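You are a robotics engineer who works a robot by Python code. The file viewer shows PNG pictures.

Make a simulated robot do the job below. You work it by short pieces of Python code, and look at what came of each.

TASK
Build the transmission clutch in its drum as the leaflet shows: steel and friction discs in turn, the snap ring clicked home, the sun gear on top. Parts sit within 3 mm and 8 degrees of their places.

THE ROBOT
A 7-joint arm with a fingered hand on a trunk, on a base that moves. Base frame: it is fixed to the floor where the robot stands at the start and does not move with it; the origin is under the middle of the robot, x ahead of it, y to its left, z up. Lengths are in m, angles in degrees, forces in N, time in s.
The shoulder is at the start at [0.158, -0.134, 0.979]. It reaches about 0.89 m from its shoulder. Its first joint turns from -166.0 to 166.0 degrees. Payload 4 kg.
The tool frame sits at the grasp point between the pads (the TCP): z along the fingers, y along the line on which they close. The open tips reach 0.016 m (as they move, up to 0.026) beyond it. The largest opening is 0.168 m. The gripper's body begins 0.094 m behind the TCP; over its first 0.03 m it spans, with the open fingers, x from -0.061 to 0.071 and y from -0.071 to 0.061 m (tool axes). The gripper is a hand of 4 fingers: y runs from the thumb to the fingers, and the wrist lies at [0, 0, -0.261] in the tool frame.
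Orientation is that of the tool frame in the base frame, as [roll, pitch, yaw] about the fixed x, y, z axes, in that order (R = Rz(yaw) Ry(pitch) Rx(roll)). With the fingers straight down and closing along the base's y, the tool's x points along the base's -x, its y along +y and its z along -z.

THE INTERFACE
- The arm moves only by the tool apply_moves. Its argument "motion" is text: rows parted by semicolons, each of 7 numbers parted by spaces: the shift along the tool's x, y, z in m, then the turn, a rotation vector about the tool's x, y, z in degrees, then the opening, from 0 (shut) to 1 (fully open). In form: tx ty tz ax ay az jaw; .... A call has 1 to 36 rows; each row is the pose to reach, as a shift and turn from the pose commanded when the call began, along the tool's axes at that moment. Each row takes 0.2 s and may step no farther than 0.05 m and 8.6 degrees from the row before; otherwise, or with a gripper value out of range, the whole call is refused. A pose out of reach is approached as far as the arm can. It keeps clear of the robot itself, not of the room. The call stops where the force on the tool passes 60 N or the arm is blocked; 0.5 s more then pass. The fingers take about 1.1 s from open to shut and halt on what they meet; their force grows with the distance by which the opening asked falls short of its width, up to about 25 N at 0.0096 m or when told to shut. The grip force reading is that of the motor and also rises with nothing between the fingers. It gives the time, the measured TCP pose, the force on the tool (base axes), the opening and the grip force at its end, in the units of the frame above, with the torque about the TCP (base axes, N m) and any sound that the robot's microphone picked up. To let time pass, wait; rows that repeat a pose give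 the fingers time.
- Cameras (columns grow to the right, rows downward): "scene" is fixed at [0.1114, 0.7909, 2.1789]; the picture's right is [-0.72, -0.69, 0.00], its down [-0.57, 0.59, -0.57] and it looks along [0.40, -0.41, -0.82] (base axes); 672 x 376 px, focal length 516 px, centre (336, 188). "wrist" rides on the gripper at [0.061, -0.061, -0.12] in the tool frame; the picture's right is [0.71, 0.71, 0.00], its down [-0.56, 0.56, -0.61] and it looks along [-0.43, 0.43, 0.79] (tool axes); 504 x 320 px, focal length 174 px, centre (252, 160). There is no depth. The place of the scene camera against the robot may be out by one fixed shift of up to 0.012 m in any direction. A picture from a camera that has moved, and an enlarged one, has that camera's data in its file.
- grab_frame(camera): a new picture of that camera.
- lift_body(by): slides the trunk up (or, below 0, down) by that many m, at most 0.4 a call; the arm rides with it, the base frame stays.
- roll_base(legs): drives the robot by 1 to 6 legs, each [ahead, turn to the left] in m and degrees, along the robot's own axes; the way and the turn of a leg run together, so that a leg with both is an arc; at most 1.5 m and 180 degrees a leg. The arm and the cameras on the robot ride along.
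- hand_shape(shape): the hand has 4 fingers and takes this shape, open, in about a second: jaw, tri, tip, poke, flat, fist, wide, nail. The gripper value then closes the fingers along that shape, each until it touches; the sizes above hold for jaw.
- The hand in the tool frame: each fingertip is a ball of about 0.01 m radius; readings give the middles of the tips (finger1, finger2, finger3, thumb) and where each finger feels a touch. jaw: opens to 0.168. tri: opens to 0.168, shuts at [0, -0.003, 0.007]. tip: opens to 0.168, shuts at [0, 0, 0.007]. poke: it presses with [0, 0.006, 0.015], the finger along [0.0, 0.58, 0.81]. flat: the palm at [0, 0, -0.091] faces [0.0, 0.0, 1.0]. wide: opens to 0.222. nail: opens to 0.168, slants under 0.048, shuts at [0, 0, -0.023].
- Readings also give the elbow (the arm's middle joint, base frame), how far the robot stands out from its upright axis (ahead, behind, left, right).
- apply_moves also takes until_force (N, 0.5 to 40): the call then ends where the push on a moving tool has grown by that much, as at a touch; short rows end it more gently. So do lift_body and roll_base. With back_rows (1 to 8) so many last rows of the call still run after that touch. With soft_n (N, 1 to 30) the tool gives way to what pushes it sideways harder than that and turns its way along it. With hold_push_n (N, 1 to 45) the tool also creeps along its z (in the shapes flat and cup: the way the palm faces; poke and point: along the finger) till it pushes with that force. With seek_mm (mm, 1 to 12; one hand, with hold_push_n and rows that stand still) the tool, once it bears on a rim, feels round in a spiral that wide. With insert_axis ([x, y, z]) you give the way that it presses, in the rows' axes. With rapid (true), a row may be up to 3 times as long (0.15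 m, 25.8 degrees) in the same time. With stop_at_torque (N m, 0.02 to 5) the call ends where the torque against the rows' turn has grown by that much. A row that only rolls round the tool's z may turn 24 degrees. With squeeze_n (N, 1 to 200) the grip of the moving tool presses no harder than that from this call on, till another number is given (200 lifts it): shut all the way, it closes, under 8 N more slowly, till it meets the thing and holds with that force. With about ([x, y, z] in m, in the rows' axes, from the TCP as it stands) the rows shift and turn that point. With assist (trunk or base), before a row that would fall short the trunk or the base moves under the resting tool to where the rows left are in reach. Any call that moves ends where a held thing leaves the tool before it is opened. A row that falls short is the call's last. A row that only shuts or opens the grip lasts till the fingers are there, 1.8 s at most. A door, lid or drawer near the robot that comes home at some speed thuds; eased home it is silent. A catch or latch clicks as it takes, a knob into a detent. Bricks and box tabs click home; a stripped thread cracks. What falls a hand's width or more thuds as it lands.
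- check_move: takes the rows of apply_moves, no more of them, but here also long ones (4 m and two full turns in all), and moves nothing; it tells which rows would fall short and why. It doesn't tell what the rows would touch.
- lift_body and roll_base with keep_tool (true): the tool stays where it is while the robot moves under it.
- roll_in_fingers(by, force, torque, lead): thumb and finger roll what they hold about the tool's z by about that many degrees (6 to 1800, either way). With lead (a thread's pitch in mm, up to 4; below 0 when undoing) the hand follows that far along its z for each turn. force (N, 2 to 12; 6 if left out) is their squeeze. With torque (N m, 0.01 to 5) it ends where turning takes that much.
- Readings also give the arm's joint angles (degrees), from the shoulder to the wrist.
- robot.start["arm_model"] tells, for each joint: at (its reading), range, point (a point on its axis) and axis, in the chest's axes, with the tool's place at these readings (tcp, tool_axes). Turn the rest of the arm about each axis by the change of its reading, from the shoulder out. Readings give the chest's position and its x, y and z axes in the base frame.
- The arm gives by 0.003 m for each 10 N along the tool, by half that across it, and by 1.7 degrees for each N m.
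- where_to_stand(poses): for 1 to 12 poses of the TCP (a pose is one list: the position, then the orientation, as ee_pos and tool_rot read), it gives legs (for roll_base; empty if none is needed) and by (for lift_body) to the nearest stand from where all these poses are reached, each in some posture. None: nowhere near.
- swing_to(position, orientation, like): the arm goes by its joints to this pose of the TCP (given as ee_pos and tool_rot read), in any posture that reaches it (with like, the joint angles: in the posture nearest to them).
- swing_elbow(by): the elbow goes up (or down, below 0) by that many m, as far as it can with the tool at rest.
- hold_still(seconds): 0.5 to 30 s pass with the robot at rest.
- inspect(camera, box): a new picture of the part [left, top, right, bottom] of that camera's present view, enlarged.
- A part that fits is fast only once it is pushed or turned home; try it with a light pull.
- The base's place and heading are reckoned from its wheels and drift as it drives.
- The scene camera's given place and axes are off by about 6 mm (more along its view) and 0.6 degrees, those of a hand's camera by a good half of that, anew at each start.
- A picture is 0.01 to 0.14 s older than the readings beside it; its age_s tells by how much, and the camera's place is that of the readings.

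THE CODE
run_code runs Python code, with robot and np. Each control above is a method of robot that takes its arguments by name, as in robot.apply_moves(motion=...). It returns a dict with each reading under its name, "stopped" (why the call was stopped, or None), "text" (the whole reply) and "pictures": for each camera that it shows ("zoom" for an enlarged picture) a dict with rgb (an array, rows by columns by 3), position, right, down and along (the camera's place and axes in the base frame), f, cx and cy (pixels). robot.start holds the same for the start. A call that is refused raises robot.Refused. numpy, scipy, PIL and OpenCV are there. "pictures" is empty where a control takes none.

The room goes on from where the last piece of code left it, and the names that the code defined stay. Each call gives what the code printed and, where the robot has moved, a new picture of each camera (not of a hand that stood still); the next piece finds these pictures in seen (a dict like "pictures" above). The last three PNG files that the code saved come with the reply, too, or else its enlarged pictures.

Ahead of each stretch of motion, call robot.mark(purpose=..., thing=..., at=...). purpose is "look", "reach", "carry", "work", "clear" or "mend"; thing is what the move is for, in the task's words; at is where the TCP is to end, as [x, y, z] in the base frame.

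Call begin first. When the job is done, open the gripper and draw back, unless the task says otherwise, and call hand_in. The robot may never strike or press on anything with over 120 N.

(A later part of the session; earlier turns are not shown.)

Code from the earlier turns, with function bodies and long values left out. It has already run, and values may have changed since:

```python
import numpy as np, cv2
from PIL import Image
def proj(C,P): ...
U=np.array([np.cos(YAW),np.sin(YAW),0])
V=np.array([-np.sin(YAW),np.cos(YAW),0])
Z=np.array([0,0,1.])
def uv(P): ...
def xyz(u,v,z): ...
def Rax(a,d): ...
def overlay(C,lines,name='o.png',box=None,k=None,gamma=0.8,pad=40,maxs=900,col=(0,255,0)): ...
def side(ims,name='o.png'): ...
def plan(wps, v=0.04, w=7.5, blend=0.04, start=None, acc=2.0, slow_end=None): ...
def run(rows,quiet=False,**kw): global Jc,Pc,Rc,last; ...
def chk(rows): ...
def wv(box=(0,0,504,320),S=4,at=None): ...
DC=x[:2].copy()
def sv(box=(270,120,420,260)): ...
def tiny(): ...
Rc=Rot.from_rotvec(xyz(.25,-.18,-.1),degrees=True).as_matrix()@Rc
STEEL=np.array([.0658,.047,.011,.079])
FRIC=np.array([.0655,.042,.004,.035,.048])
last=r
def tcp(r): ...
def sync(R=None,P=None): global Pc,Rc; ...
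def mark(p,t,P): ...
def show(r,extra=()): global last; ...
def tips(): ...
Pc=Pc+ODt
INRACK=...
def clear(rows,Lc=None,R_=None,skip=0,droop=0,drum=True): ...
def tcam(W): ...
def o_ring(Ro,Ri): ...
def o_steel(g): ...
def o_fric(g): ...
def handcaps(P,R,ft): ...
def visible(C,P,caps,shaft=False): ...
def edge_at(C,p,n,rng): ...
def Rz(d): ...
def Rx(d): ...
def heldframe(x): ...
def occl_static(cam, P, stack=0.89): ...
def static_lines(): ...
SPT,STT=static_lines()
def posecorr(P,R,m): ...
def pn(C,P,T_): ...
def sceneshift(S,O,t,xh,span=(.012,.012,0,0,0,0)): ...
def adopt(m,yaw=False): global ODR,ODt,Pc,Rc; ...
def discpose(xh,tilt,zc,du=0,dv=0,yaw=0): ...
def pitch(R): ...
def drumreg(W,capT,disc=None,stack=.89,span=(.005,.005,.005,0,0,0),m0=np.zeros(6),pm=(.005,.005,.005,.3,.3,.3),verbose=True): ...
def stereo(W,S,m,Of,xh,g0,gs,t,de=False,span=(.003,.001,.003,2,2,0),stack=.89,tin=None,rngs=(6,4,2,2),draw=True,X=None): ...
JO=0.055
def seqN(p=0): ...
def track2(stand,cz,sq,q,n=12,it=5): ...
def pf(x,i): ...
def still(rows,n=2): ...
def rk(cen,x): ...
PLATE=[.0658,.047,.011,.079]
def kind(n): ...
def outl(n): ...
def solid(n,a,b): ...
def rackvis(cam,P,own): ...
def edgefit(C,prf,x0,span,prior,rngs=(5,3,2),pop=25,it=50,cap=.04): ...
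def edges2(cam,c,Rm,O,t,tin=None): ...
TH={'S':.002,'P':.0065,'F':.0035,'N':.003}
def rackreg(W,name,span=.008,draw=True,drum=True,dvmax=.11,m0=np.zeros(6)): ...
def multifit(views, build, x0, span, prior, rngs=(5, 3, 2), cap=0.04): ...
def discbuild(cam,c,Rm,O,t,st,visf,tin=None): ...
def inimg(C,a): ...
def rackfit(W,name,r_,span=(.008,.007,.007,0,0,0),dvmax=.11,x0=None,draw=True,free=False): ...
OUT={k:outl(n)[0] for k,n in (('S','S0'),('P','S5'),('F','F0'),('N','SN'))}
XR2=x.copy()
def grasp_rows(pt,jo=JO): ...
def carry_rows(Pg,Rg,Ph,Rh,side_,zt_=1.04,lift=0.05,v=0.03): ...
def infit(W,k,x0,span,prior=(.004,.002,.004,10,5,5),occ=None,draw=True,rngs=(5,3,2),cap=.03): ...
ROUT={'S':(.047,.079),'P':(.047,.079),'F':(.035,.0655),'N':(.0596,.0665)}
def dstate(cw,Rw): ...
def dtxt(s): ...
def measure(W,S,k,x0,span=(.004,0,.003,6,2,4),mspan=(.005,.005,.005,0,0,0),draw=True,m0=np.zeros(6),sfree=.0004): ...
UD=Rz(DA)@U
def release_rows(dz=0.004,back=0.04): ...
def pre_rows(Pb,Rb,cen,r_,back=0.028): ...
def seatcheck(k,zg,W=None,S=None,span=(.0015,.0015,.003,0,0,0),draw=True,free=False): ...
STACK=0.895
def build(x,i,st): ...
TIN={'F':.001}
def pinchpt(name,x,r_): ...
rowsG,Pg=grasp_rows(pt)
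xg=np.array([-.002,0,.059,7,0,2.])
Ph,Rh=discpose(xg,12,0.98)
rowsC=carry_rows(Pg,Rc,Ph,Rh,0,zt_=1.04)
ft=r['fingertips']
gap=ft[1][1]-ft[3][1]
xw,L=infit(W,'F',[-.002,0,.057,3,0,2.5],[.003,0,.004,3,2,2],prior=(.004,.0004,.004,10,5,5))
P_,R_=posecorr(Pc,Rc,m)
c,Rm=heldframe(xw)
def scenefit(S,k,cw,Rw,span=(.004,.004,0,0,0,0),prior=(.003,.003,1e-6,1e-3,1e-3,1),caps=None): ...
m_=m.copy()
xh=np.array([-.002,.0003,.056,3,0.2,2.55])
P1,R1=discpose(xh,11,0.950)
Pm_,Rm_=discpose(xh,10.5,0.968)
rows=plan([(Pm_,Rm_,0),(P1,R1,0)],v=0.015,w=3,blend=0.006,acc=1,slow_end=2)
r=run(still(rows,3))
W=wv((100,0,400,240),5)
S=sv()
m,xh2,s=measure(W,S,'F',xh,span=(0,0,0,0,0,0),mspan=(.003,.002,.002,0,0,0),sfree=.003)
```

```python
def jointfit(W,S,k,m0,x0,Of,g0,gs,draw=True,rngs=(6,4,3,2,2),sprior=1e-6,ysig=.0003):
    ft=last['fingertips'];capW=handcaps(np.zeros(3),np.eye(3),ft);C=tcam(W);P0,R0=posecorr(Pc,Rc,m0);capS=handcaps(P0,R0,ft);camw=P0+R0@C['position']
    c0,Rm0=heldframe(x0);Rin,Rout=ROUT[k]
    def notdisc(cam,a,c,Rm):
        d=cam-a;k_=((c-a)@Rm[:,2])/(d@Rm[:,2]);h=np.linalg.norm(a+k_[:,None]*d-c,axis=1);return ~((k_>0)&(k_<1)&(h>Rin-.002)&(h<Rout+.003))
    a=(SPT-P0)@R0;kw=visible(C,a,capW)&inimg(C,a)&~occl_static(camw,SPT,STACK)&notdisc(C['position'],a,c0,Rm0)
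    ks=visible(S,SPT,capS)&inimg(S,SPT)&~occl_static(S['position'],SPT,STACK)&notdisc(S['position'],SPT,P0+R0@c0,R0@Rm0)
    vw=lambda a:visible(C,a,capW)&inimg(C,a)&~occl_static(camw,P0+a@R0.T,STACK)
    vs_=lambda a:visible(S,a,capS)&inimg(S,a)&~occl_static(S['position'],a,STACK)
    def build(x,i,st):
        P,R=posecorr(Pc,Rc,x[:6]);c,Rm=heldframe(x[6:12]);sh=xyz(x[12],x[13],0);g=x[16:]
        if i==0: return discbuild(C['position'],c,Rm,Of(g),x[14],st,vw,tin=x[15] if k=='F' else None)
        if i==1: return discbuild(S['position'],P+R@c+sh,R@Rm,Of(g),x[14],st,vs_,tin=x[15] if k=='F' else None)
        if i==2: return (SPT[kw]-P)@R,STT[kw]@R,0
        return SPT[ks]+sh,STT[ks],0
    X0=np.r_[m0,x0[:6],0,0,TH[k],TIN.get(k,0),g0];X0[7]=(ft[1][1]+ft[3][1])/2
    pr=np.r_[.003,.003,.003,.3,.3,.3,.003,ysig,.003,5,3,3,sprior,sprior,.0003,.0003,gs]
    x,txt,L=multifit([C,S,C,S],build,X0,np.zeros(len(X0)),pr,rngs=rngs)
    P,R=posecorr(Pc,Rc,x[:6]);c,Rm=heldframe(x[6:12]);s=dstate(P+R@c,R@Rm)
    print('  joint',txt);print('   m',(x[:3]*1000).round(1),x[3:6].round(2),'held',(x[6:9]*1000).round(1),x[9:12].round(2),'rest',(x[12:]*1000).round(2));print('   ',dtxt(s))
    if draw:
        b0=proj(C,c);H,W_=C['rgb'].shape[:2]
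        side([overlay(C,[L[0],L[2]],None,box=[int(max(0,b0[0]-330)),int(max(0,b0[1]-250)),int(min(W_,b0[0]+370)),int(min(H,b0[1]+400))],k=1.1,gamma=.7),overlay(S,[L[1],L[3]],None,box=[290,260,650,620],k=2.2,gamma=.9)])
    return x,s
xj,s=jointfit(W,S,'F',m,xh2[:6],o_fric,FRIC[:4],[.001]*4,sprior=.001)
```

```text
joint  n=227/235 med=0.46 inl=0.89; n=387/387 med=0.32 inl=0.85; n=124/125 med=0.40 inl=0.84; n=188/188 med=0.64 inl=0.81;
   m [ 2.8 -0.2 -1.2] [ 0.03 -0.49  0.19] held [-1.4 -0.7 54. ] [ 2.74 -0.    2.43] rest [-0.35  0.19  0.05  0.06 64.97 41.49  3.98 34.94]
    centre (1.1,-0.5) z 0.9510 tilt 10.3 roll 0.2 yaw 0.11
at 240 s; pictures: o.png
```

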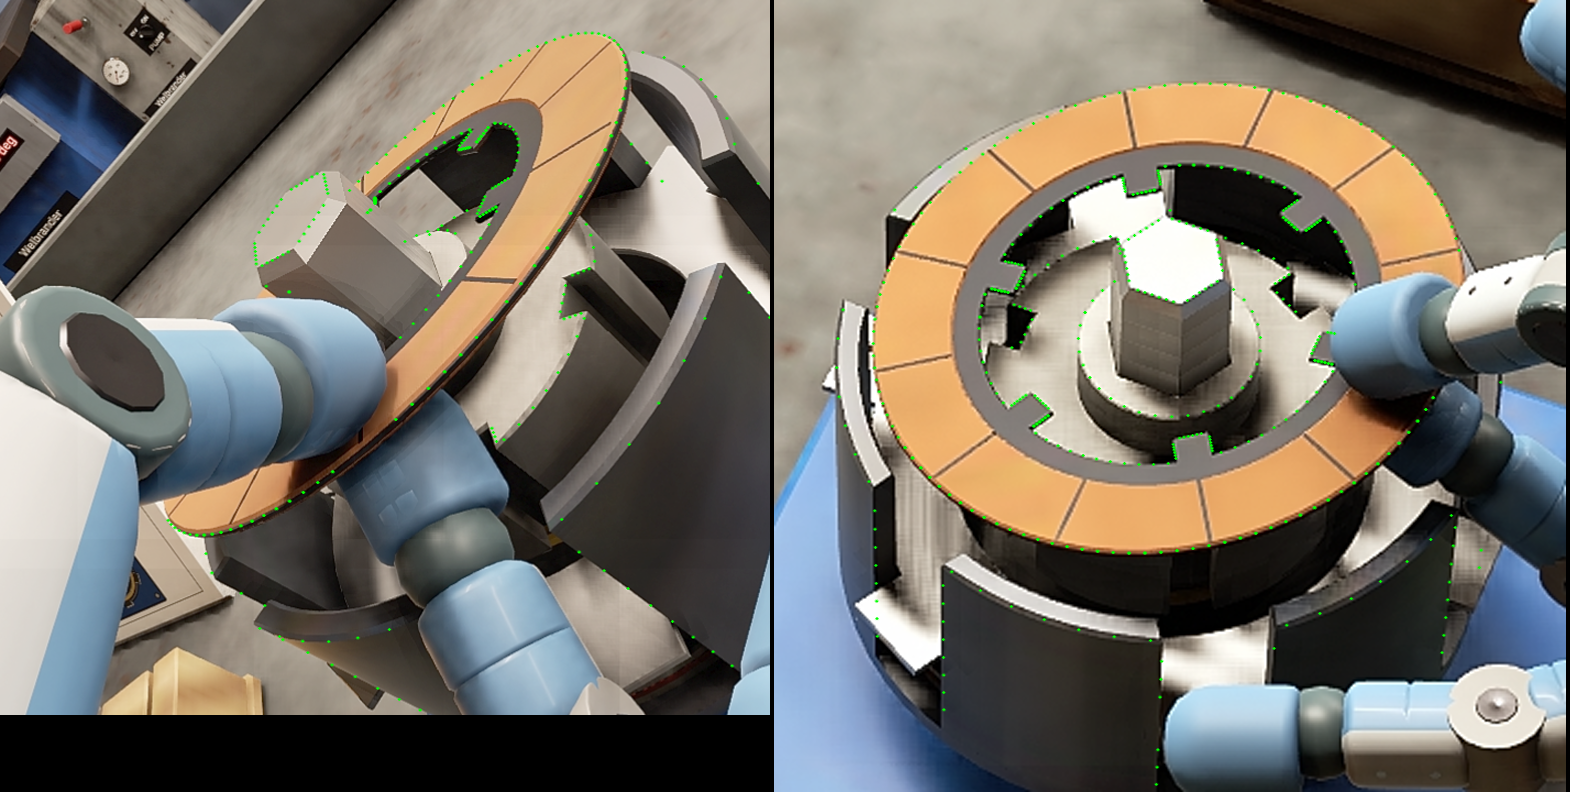

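```python
FRIC[:4]=[.065,.0415,.004,.035]; OUT['F']=o_fric(FRIC)
def discbuild(cam,c,Rm,O,t,st,visf,tin=None):
    Q=c+O[:,:2]@Rm[:,:2].T;N=O[:,2:4]@Rm[:,:2].T;T=np.cross(Rm[:,2],N)
    tt=np.full(len(O),t) if tin is None else np.where(np.hypot(O[:,0],O[:,1])<.046,tin,t)
    if st is None:
        d=cam-Q;sg=np.sign(d@Rm[:,2]);fc=(N*d).sum(1)/np.linalg.norm(d,axis=1);two=(fc>.15)&(not TOPONLY)
        idx=np.r_[np.arange(len(O)),np.where(two)[0]];s=np.r_[sg,-sg[two]]
        k=visf(Q[idx]+np.outer(s*tt[idx]/2,Rm[:,2]));st=(idx[k],s[k])
    idx,s=st
    return Q[idx]+np.outer(s*tt[idx]/2,Rm[:,2]),T[idx],st
TOPONLY=True
x0=xj[6:12].copy()
xj2,s=jointfit(W,S,'F',xj[:6],x0,o_fric,FRIC[:4],[.0002]*4,sprior=.001,draw=False,ysig=.0005)
tiny()
```

```text
joint  n=151/155 med=0.43 inl=0.89; n=275/275 med=0.29 inl=0.88; n=123/124 med=0.39 inl=0.84; n=188/188 med=0.64 inl=0.82;
   m [ 2.8 -0.2 -1.2] [ 0.03 -0.49  0.21] held [-1.5  0.5 53.9] [2.73 0.05 2.43] rest [-0.34  0.18  2.67  2.54 65.01 41.48  3.99 34.96]
    centre (0.8,-0.4) z 0.9498 tilt 10.2 roll 0.1 yaw 0.11
at 240 s; pictures: t.png
```

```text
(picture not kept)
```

```python
TIN={}; TH['F']=.0026
adopt(xj2[:6]); xh=xj2[6:12].copy()
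P1,R1=discpose(xh,10,0.944); P2,R2=discpose(xh,10,0.922,-0.0002); P3,R3=discpose(xh,12,0.912,-0.0002); print(uv(P1),uv(P2),uv(P3),pitch(R3))
rows=plan([(P1,R1,0),(P2,R2,0),(P3,R3,0)],v=0.004,w=1,blend=0.001,acc=1,slow_end=1)
r=run(rows,until_force=2.5)
r=robot.hold_still(seconds=0.5);show(r)
W=wv((100,0,400,240),5); S=sv()
def look(W,S): side([cv2.resize(W['rgb'][300:1100,500:1300],None,fx=1,fy=1),cv2.resize(S['rgb'][280:660,280:700],None,fx=2,fy=2)])
look(W,S)
```

```text
[ 0.6313 -0.1163  0.9547] [ 0.6311 -0.1163  0.9327] [ 0.6315 -0.1163  0.9248] 9.2622272436337
F [ 0.2 -0.1 -0.6] T [ 0.   -0.02  0.03] w 0.0011 g 25.0 q [-70, 105, 54, 113, -58, -50, 122] STOP stopped in row 10: the force on the tool changed by as much as was asked; t | touch: [None, [0.0002, 0.0004, 0.0061], None, [0.0006, -0.0021, 0.0053]]
   cam-tcp [ 0.6323 -0.116   0.93  ] err mm [0.9 0.3 5.1] deg [ 0.01 -0.67  0.17]
F [ 0.1 -0.6 -1. ] T [-0.   -0.01  0.04] w 0.0011 g 25.1 q [-70, 105, 54, 113, -59, -50, 122] | touch: [None, [0.0003, 0.0008, 0.0063], None, [-0.0006, -0.0023, 0.0051]]
at 243 s; pictures: scene, wrist, o.png
```

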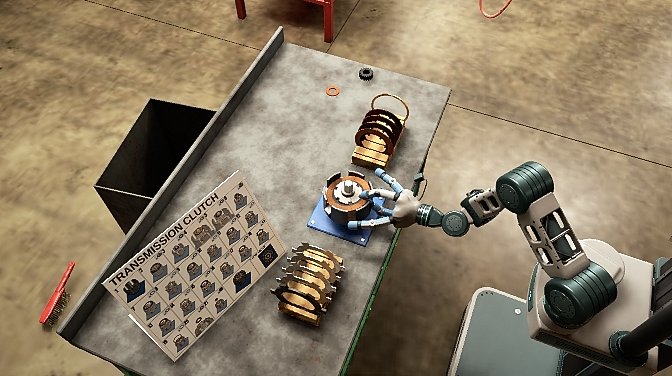

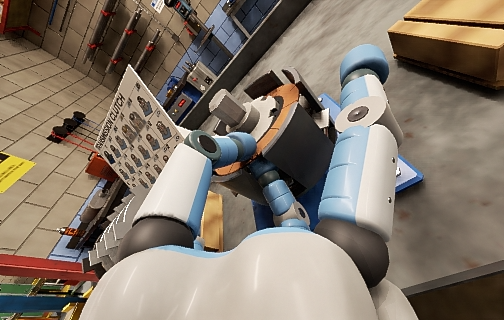

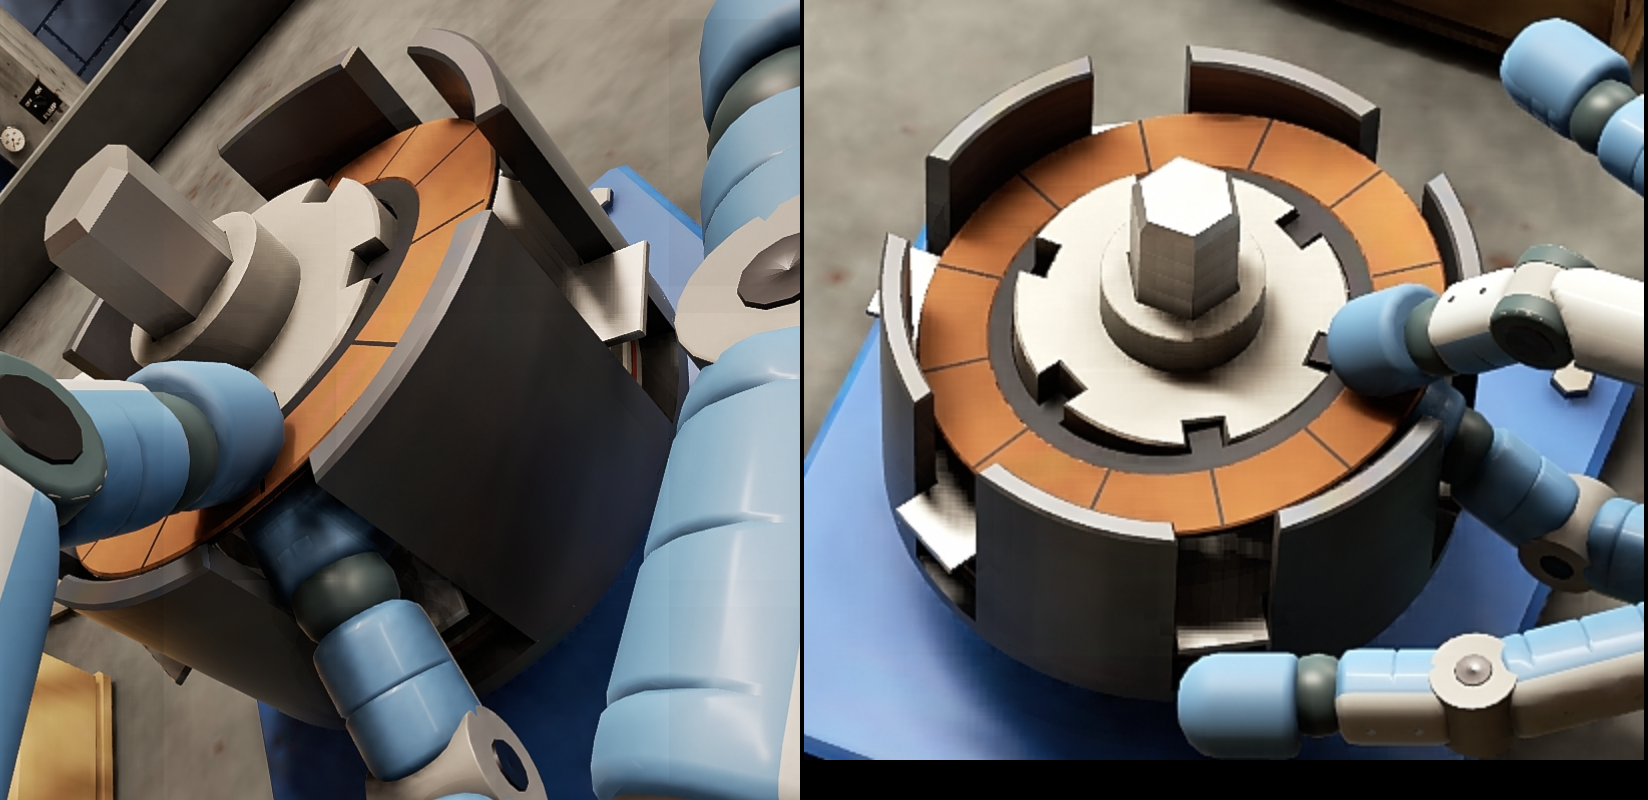

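```python
sync(R=None)
xj3,s=jointfit(W,S,'F',np.zeros(6),xh,o_fric,FRIC[:4],[.0001]*4,sprior=.001,ysig=.0005,rngs=(8,6,4,3,2))
P_,R_=posecorr(Pc,Rc,xj3[:6]);c,Rm=heldframe(xj3[6:12]);cw=P_+R_@c;Rw=R_@Rm
print('near inner edge',uv(cw+Rw[:,0]*.0415)-[DC[0],DC[1],0],'far',uv(cw-Rw[:,0]*.0415)-[DC[0],DC[1],0],'tcp',uv(P_))
```

```text
joint  n=83/99 med=0.85 inl=0.67; n=193/193 med=0.61 inl=0.77; n=160/170 med=0.52 inl=0.68; n=280/281 med=0.47 inl=0.84;
   m [-1.1 -1.   0.1] [ 0.    0.36 -0.42] held [-1.9 -0.  54.2] [1.29 1.15 3.36] rest [-0.22  0.36  2.61 -1.46 65.   41.49  4.   34.98]
    centre (0.3,-0.4) z 0.9197 tilt 10.1 roll -1.2 yaw 0.49
near inner edge [-0.0405 -0.0012  0.9269] far [0.0411 0.0004 0.9124] tcp [ 0.6312 -0.1169  0.9303]
at 243 s; pictures: o.png
```

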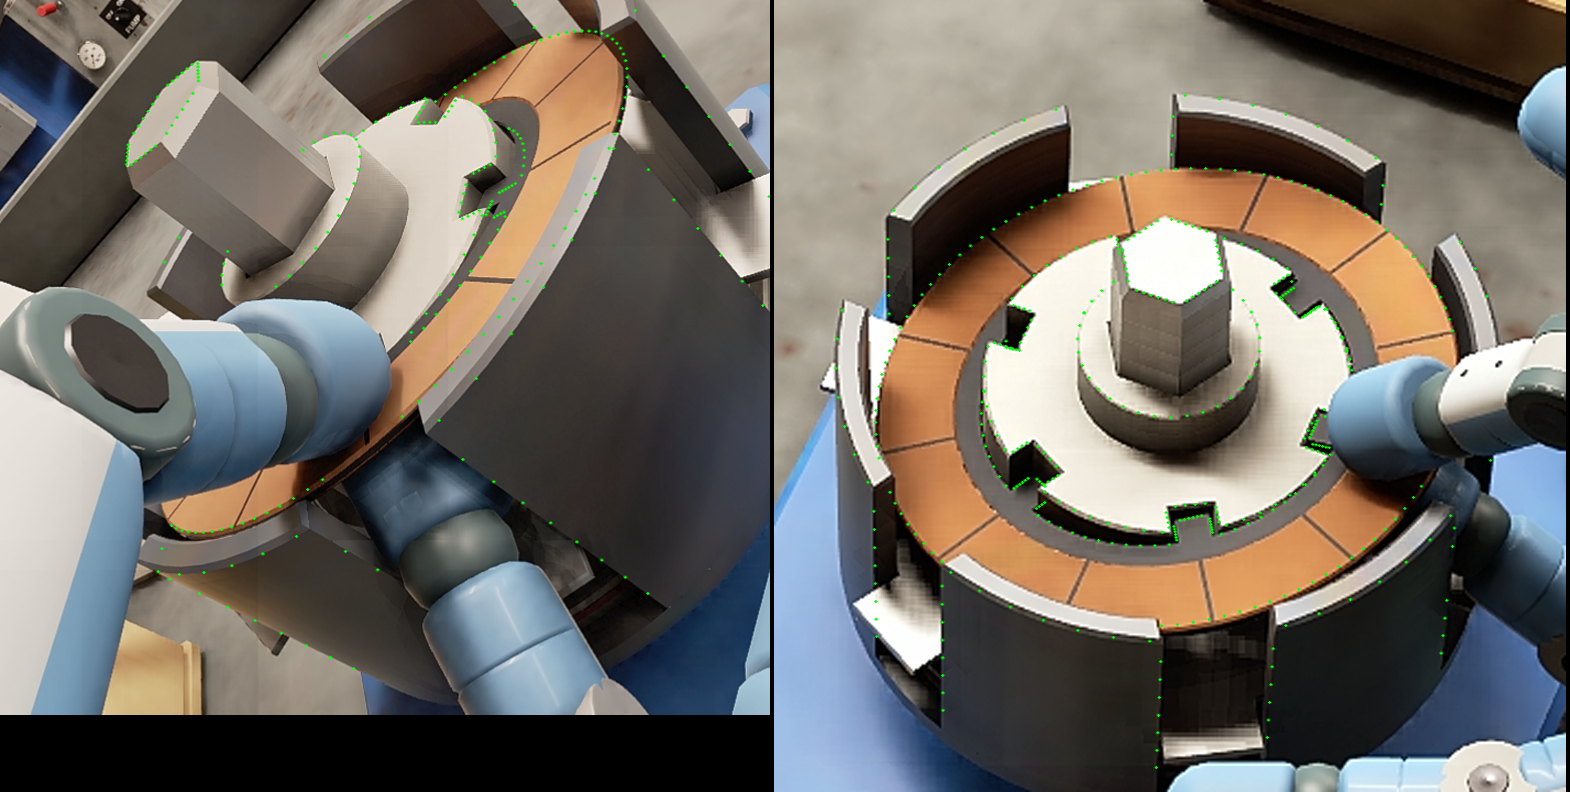

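```python
def release_rows(dz=0.0033,back=0.045,down=0.005,v=0.012):
    Pa=Pc+Z*dz; Pm=Pa-UD*0.014-Z*down; Pb=Pa-UD*back-Z*down
    return [(Pc+Z*dz/2,Rc,0.03),(Pa,Rc,JO)]+plan([(Pm,Rc,JO),(Pb,Rc,JO)],v=v,blend=0.004,start=(Pa,Rc,JO),acc=1,slow_end=0.01),Pb
rowsR,Pb=release_rows(); chk(rowsR)
mark('clear','friction disc 1',Pb)
r=run(rowsR)
W=wv((100,0,400,240),5); S=sv(); look(W,S)
```

```text
check: every row is in reach
F [ 0.3 -1.1  0.3] T [0.01 0.02 0.  ] w 0.0086 g 0.1 q [-78, 118, 54, 117, -66, -49, 113]
   cam-tcp [ 0.5862 -0.1174  0.9291] err mm [-1.1 -1.1  0.6] deg [-0.22  0.26 -0.  ]
at 245 s; pictures: scene, wrist, o.png
```

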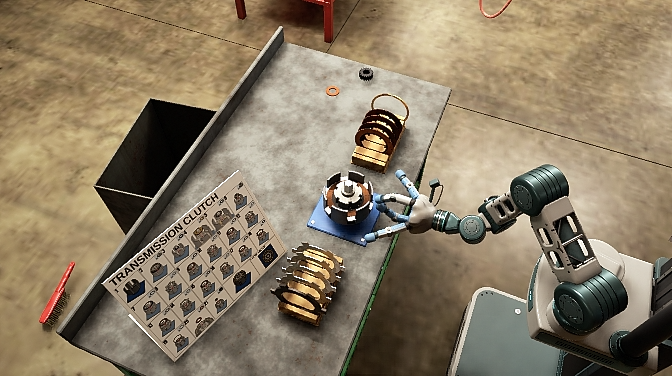

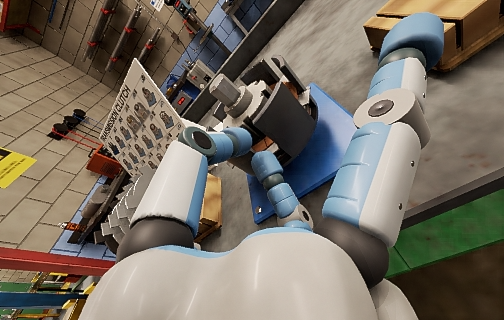

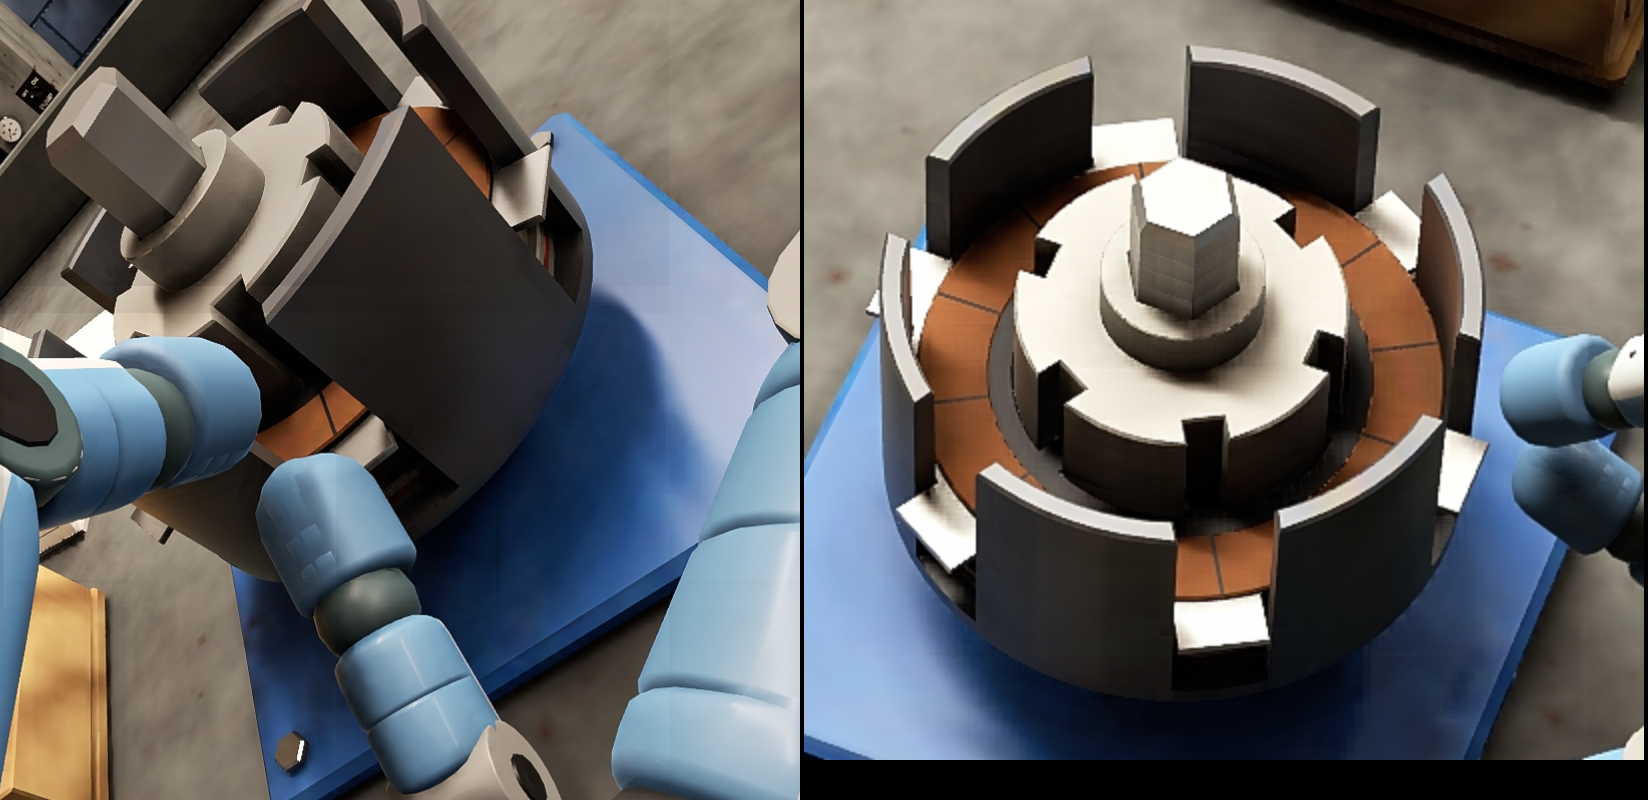

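```python
xs,m=seatcheck('F',0.8963,W,S,draw=False)
STACK=0.8975
XR2[:3]+=[.0015,.001,0]
def goto_pre(name,XR,r_,thing,dvmax=.07,back=.025):
    global W
    rows=pre_rows(Pc,Rc,np.array(INRACK[name][0][:3])+XR[:3],r_,back); clear(rows); chk(rows)
    mark('reach',thing,pinchpt(name,XR,r_))
    r=run(still(rows,2))
    W=wv((100,0,400,240),5)
    return rackfit(W,name,r_,span=(.004,.004,.003,0,0,0),x0=XR.copy(),dvmax=dvmax)
TOPONLY=False
x,x1,pp_=goto_pre('S1',XR2,.072,'steel disc 2')
```

```text
drumreg n=211 med=0.61 inl=0.73 [-1.6 -0.7  0.5] [-0.14  0.77 -0.27]
  seat  n=148/156 med=0.39 inl=0.86; n=41/48 med=0.29 inl=0.78; centre (-0.7,1.0) z 0.8956 tilt 0.2 roll 0.6 yaw 0.44
clear hand 21@15 rows 16
check: every row is in reach
F [-0.1  0.3 -0.4] T [ 0.   -0.02  0.  ] w 0.0092 g 0.0 q [-70, 59, 29, 83, 7, 38, 95]
   cam-tcp [0.6323 0.1023 0.9856] err mm [-1.3 -0.5 -0.8] deg [-0.18  0.33 -0.07]
  rack  n=809/811 med=0.78 inl=0.68; [-0.8 -0.2 -1.6] [0.17 1.53 0.8 ] -0.49 | own  n=217/217 med=0.56 inl=0.74; [-0.6 -0.2 -1.6] [0.29 1.41 0.82]
  pinch point in tool mm [array([ 3.7,  1.2, 31.5]), array([ 3.7,  1.1, 31.6])]
at 249 s; pictures: scene, wrist, o.png
```

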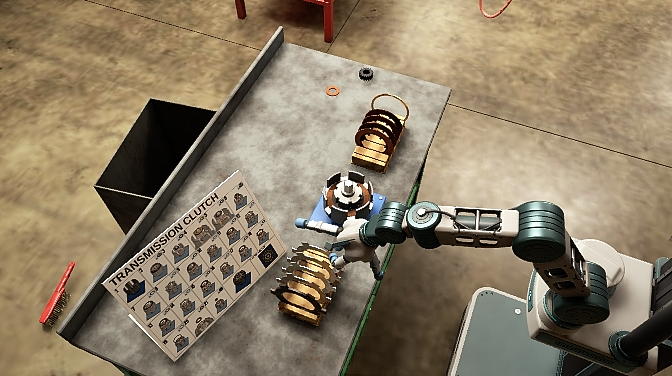

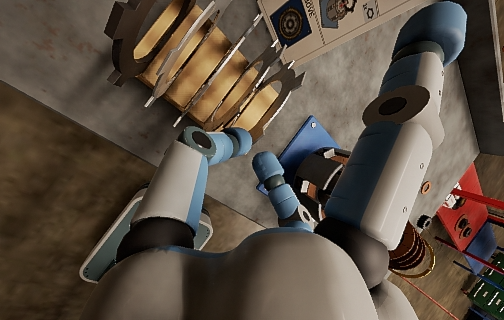

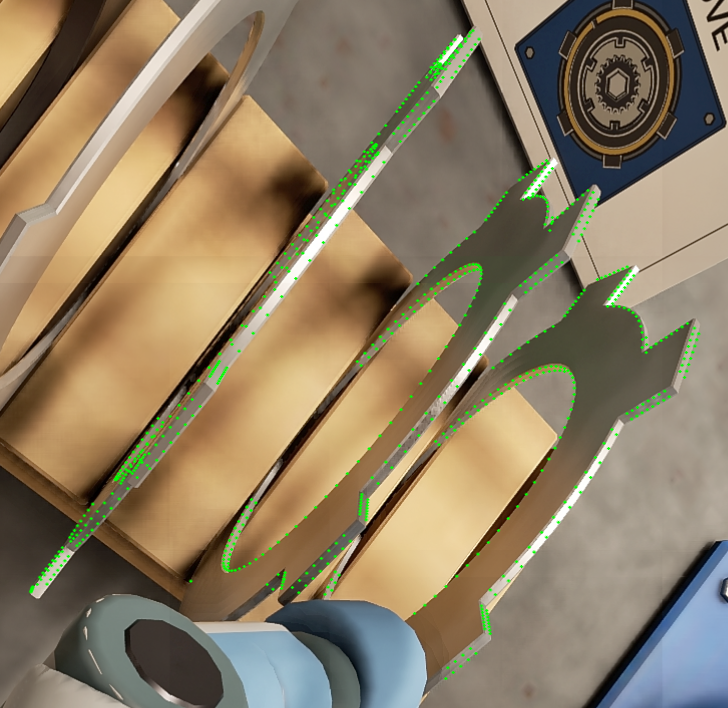

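```python
XR2=x.copy(); XR2[6]=0
def pick(name,pt,xg,tilt,zc,thing,side_,Rout,zt_=1.04,droop=20):
    global W,S
    rowsG,Pg=grasp_rows(pt)
    Ph,Rh=discpose(xg,tilt,zc)
    INRACK.pop(name)
    rowsC=carry_rows(Pg,Rc,Ph,Rh,side_,zt_=zt_)
    clear(rowsC[:-3],xg[2],Rout,skip=4,droop=droop); chk(rowsG+rowsC)
    r=run(rowsG+[(Pg,Rc,JO),(Pg,Rc,0)]); tips()
    if r['touch'][1] is None or r['touch'][3] is None or r['stopped']: print('NO GRIP'); return False
    mark('carry',thing,discpose(xg,tilt,STACK+.015)[0])
    r=run(still(rowsC,3)); tips()
    W=wv((100,0,400,240),5); S=sv(); return True
XS=np.array([-.0052,0,.0705,14,-1,4.7])
TOPONLY=True
if pick('S1',pp_[1],XS,10,0.958,'steel disc 2',-1,.079):
    m,xh,s=measure(W,S,'S',XS,span=(.003,0,.003,3,0,3),draw=False,sfree=.002)
    xj,s=jointfit(W,S,'S',m,xh[:6],o_steel,STEEL,[.001]*4,sprior=.001,ysig=.0005)
```

```text
clear hand 35@20 disc 33@20 rows 21
check: every row is in reach
F [ 0.3 -0.3  0.2] T [0.04 0.02 0.03] w 0.0001 g 24.8 q [-68, 57, 33, 81, 6, 36, 95] | touch: [None, [0.0005, 0.0015, 0.0052], None, [-0.0001, -0.0008, 0.0055]]
   cam-tcp [0.6503 0.1015 0.9659] err mm [ 1.2 -0.4 -1. ] deg [-0.18  0.37 -0.14]
   tips [-0.0003, 0.0084, 0.0058] [0.0003, -0.0063, 0.005]
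F [-0.  -0.1 -1.5] T [0.03 0.11 0.02] w 0.0001 g 24.9 q [-85, 119, 61, 104, -71, -59, 114] | touch: [None, [0.0, 0.0029, 0.007], None, [-0.0005, -0.0003, 0.0048]]
   cam-tcp [ 0.614  -0.1162  0.9692] err mm [-0.7  0.2 -0.6] deg [-0.3   0.27 -0.06]
   tips [-0.0003, 0.0084, 0.0058] [0.0003, -0.0063, 0.005]
  drumreg n=141 med=0.49 inl=0.77 [-1.5 -0.4 -0.7] [-0.14  0.62 -0.32]
  scene only  n=286/286 med=0.48 inl=0.89; [-7.6  1.  68.3] [ 8.96 -1.5   5.04]
  both  n=157/157 med=0.42 inl=0.82; n=286/286 med=0.56 inl=0.90; [-7.7  0.8 70.3] [ 9.23 -1.41  5.  ] scene shift [-1.9 -0.1]
   centre (-0.7,1.5) z 0.9615 tilt 5.9 roll 0.9 yaw -0.01
  joint  n=157/158 med=0.45 inl=0.82; n=286/286 med=0.22 inl=0.98; n=143/144 med=0.50 inl=0.78; n=193/193 med=0.50 inl=0.85;
   m [-1.6 -0.3 -0.7] [-0.21  0.55 -0.42] held [-7.7  0.3 68.7] [ 9.28 -1.29  5.15] rest [-0.3   0.14  2.01 -0.   66.06 47.34 10.92 78.35]
    centre (-2.4,1.6) z 0.9621 tilt 5.9 roll 0.8 yaw 0.03
at 256 s; pictures: scene, wrist, o.png
```

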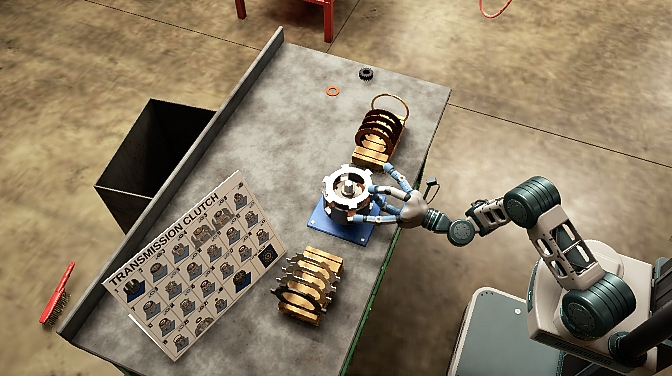

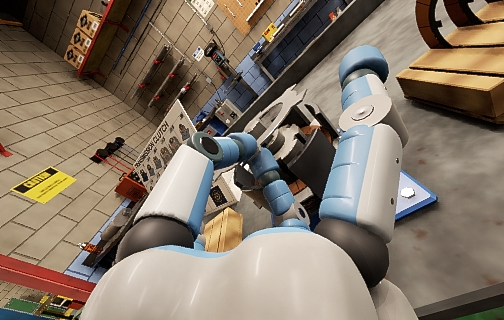

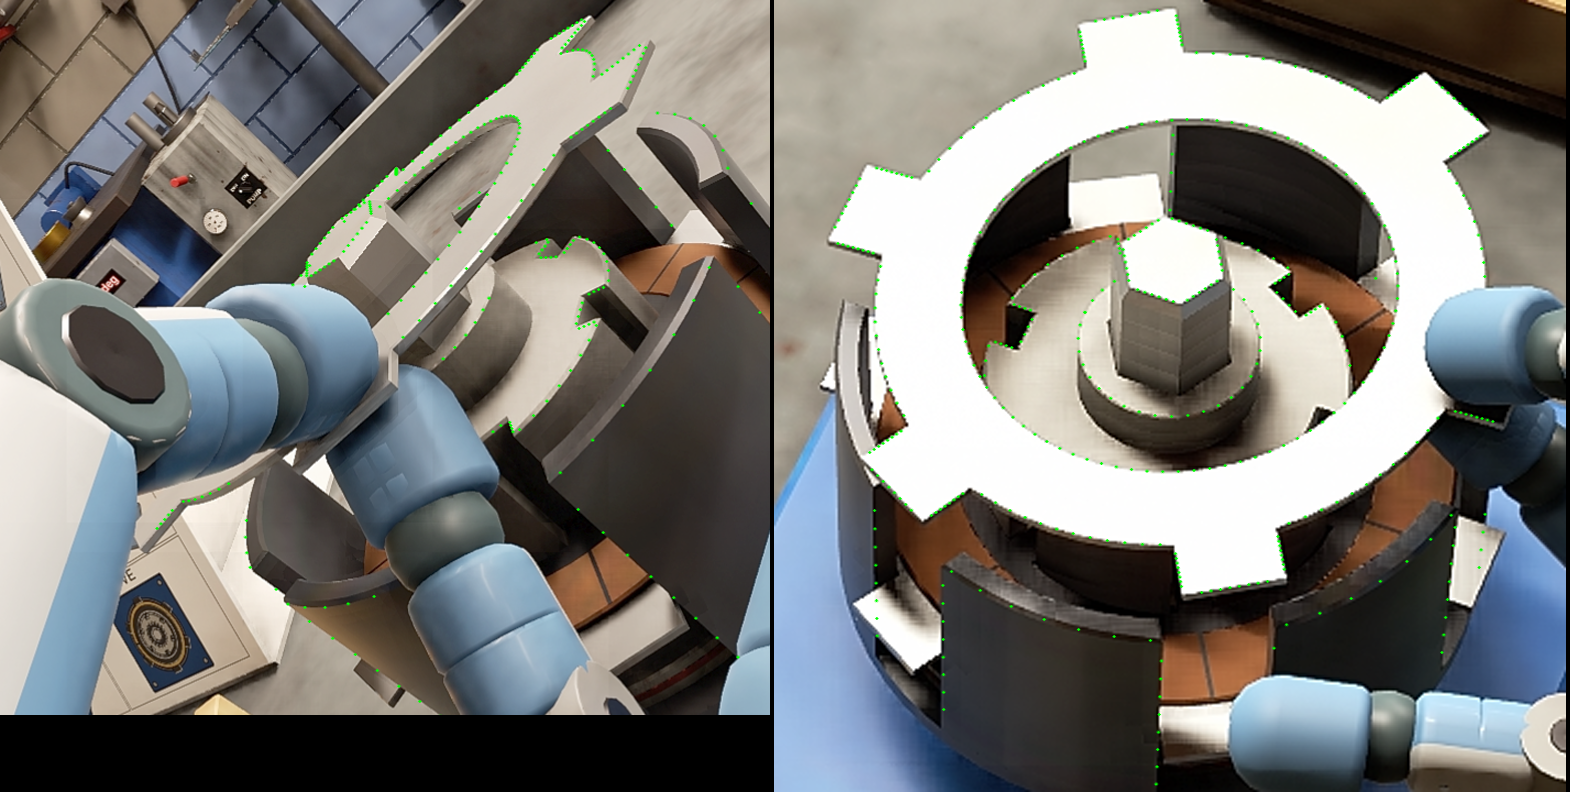

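```python
STEEL[:]=[.066,.0473,.011,.0784]; OUT['S']=o_steel(STEEL)
OF={'S':o_steel,'F':o_fric,'P':o_steel}; G={'S':STEEL,'F':FRIC[:4],'P':PLATE}
def remeasure(k,xh,draw=True,gs=.0001,rngs=(8,6,4,3,2)):
    global W,S
    W=wv((100,0,400,240),5); S=sv()
    Pm,Rm_=tcp(last); print('   reading err',(uv(Pm-Pc)*1000).round(1))
    xj,s=jointfit(W,S,k,np.zeros(6),xh,OF[k],G[k],[gs]*len(G[k]),sprior=.001,ysig=.0005,rngs=rngs,draw=draw)
    return xj,s
adopt(xj[:6]); xh=xj[6:12].copy()
P1,R1=discpose(xh,8,0.948); print(uv(P1),pitch(R1))
r=run(still(plan([(P1,R1,0)],v=0.008,w=2,acc=1,slow_end=1),3))
xj,s=remeasure('S',xh)
```

```text
[ 0.6158 -0.1184  0.9578] -1.3153997097060615
F [-0.1  0.  -1.6] T [ 0.01  0.04 -0.01] w 0.0001 g 24.5 q [-82, 117, 60, 106, -69, -58, 116] | touch: [None, [-0.0003, 0.0022, 0.0069], None, [0.0004, -0.001, 0.0046]]
   cam-tcp [ 0.6157 -0.1191  0.9576] err mm [-0.1 -0.7 -0.2] deg [-0.16 -0.22  0.45]
   reading err [-0.1 -0.7 -0.2]
  joint  n=152/154 med=0.59 inl=0.83; n=286/287 med=0.26 inl=0.98; n=122/123 med=0.41 inl=0.83; n=205/205 med=0.53 inl=0.86;
   m [ 0.6 -0.3  0.7] [-0.09 -0.02  0.01] held [-7.5  0.3 68.8] [ 9.58 -1.31  5.  ] rest [-0.2   0.14  2.01  0.   66.06 47.29 10.98 78.39]
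    centre (0.6,-0.4) z 0.9484 tilt 8.3 roll 0.1 yaw -0.14
at 258 s; pictures: scene, wrist, o.png
```

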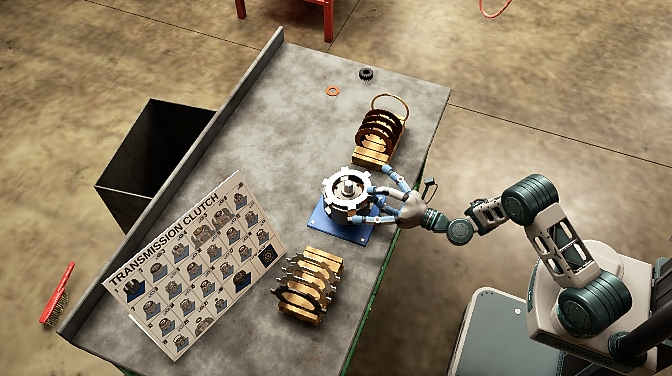

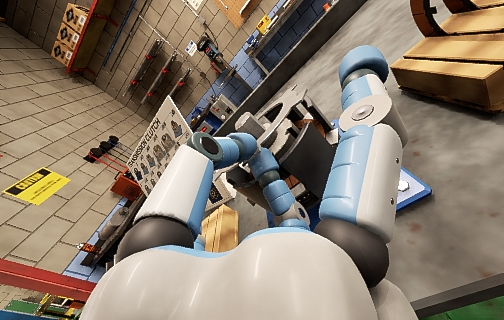

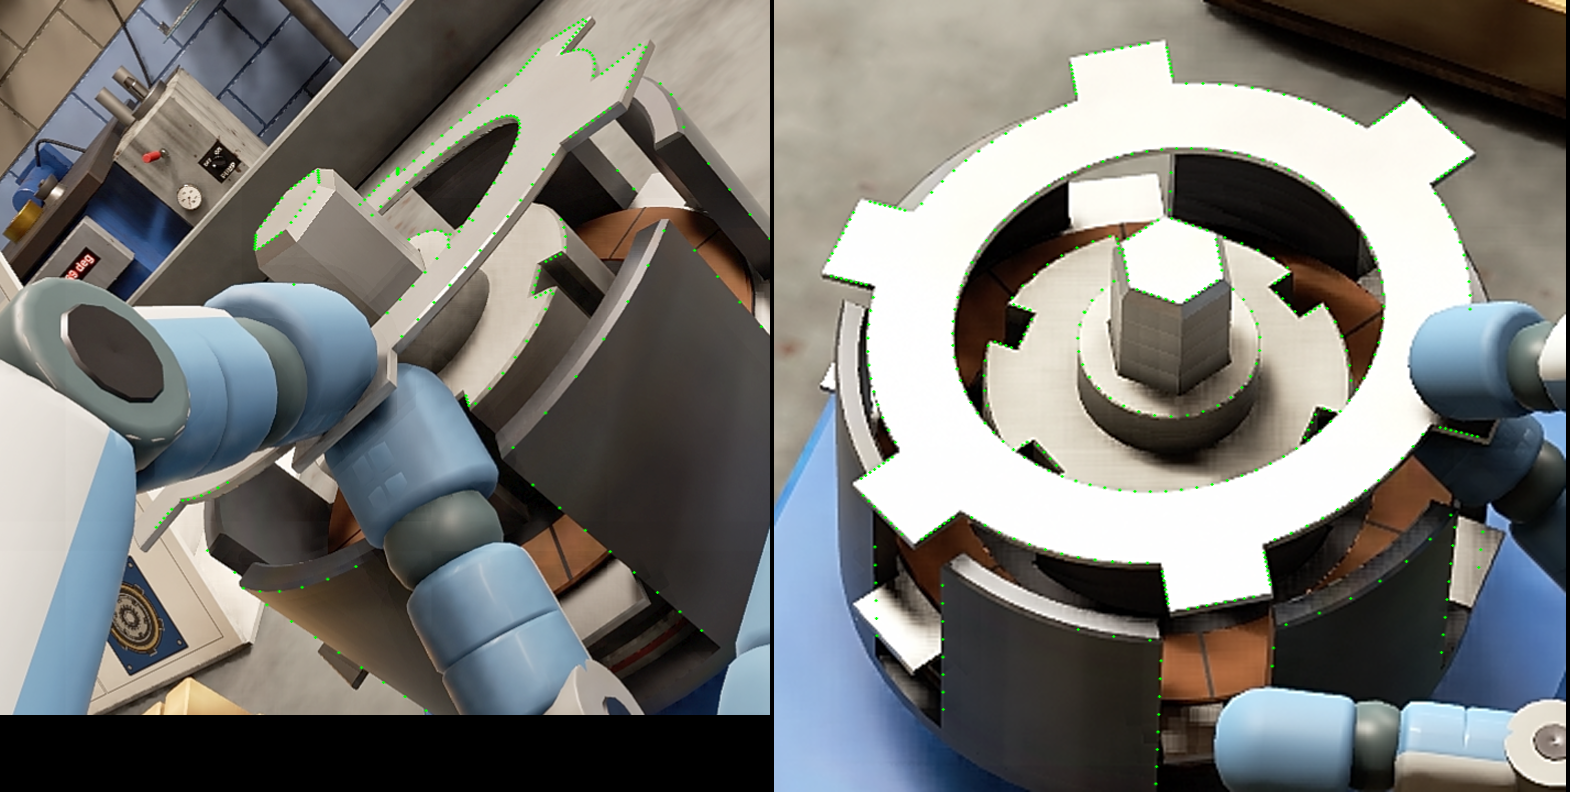

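```python
def lower(xh,tl1,tl2,zpin,z1,du=0,dv=0,force=2.5,v=0.005):
    global W,S
    P1,R1=discpose(xh,tl1,z1,du,dv)
    zc=zpin-xh[2]*np.sin(np.radians(tl2)); P3,R3=discpose(xh,tl2,zc,du,dv)
    wps=[(P1,R1,0)]
    if tl2!=tl1:
        z2=zpin+0.007-xh[2]*np.sin(np.radians(tl1)); wps.append((*discpose(xh,tl1,z2,du,dv),0))
    rows=plan(wps+[(P3,R3,0)],v=v,w=1,blend=0.001,acc=1,slow_end=1)
    r=run(rows,until_force=force)
    W=wv((100,0,400,240),5); S=sv(); look(W,S); return r
adopt(xj[:6]); xh=xj[6:12].copy()
r=lower(xh,8,8,0.9215,0.945)
```

```text
F [ 1.  -0.4 -1.6] T [-0.02  0.12  0.02] w 0.0001 g 25.4 q [-84, 118, 68, 99, -72, -59, 112] STOP stopped in row 9: the force on the tool changed by as much as was asked; th | touch: [None, [0.0001, 0.0013, 0.007], None, [0.0, -0.0016, 0.0054]]
   cam-tcp [ 0.615  -0.1195  0.9248] err mm [-0.7 -1.   3.1] deg [ 0.07 -0.22  0.24]
at 260 s; pictures: scene, wrist, o.png
```

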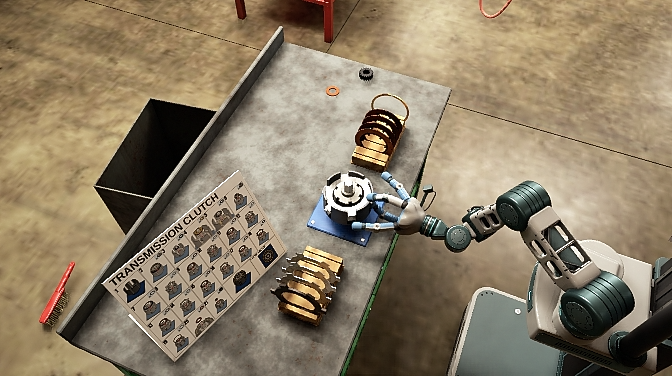

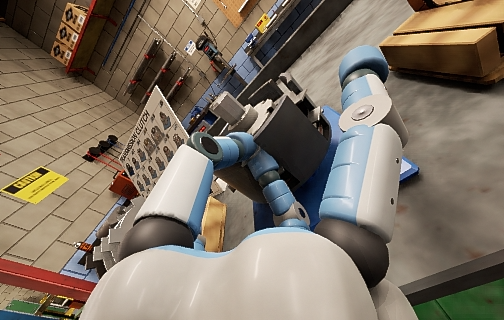

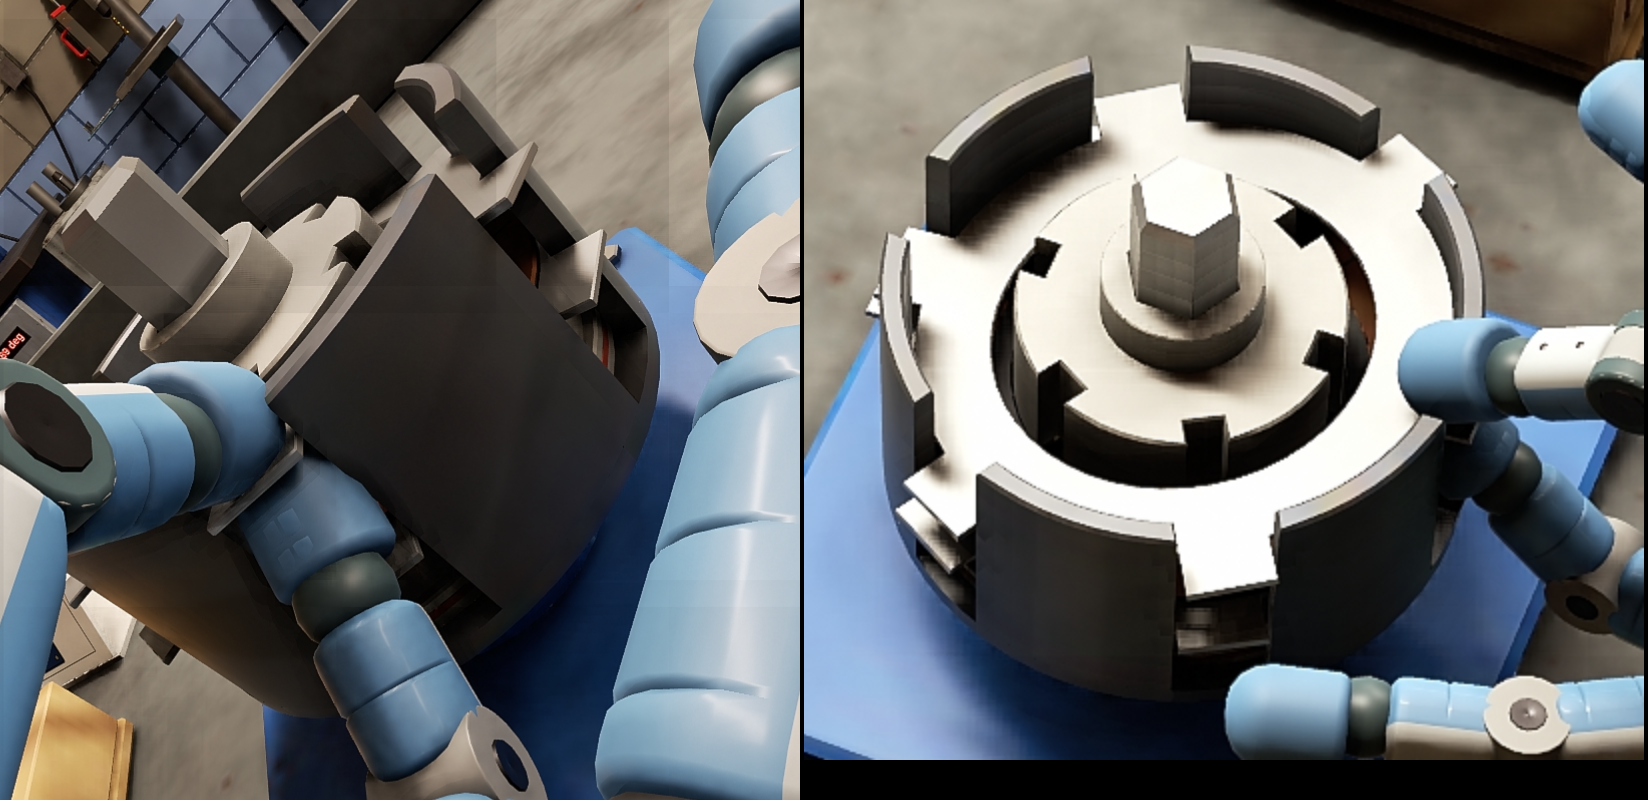

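```python
def release(thing,k,zg,**kw):
    global W,S
    rowsR,Pb=release_rows(**kw); chk(rowsR)
    mark('clear',thing,Pb); r=run(rowsR)
    W=wv((100,0,400,240),5); S=sv()
    xs,m=seatcheck(k,zg,W,S,draw=False); 
    Image.fromarray(np.hstack([W['rgb'][300:1060,500:1300],cv2.resize(S['rgb'][280:660,280:700],None,fx=2,fy=2)])).resize((1100,510)).save('seat.png')
    return xs
xs=release('steel disc 2','S',0.8982,dz=0.004,down=0.003,back=0.038)
```

```text
check: every row is in reach
F [-0.1  0.3 -0.5] T [-0.01  0.06 -0.01] w 0.0089 g 0.1 q [-93, 129, 68, 102, -78, -58, 106]
   cam-tcp [ 0.5777 -0.1204  0.9272] err mm [ 0.7 -0.7  1.4] deg [-0.16 -0.14  0.02]
  drumreg n=209 med=0.88 inl=0.67 [-0.2  0.3  1.4] [-0.01  0.55 -0.15]
  seat  n=223/223 med=0.41 inl=0.90; n=65/74 med=0.58 inl=0.85; centre (-0.0,-0.1) z 0.8984 tilt 0.3 roll 0.1 yaw 0.08
at 262 s; pictures: scene, wrist, seat.png
```

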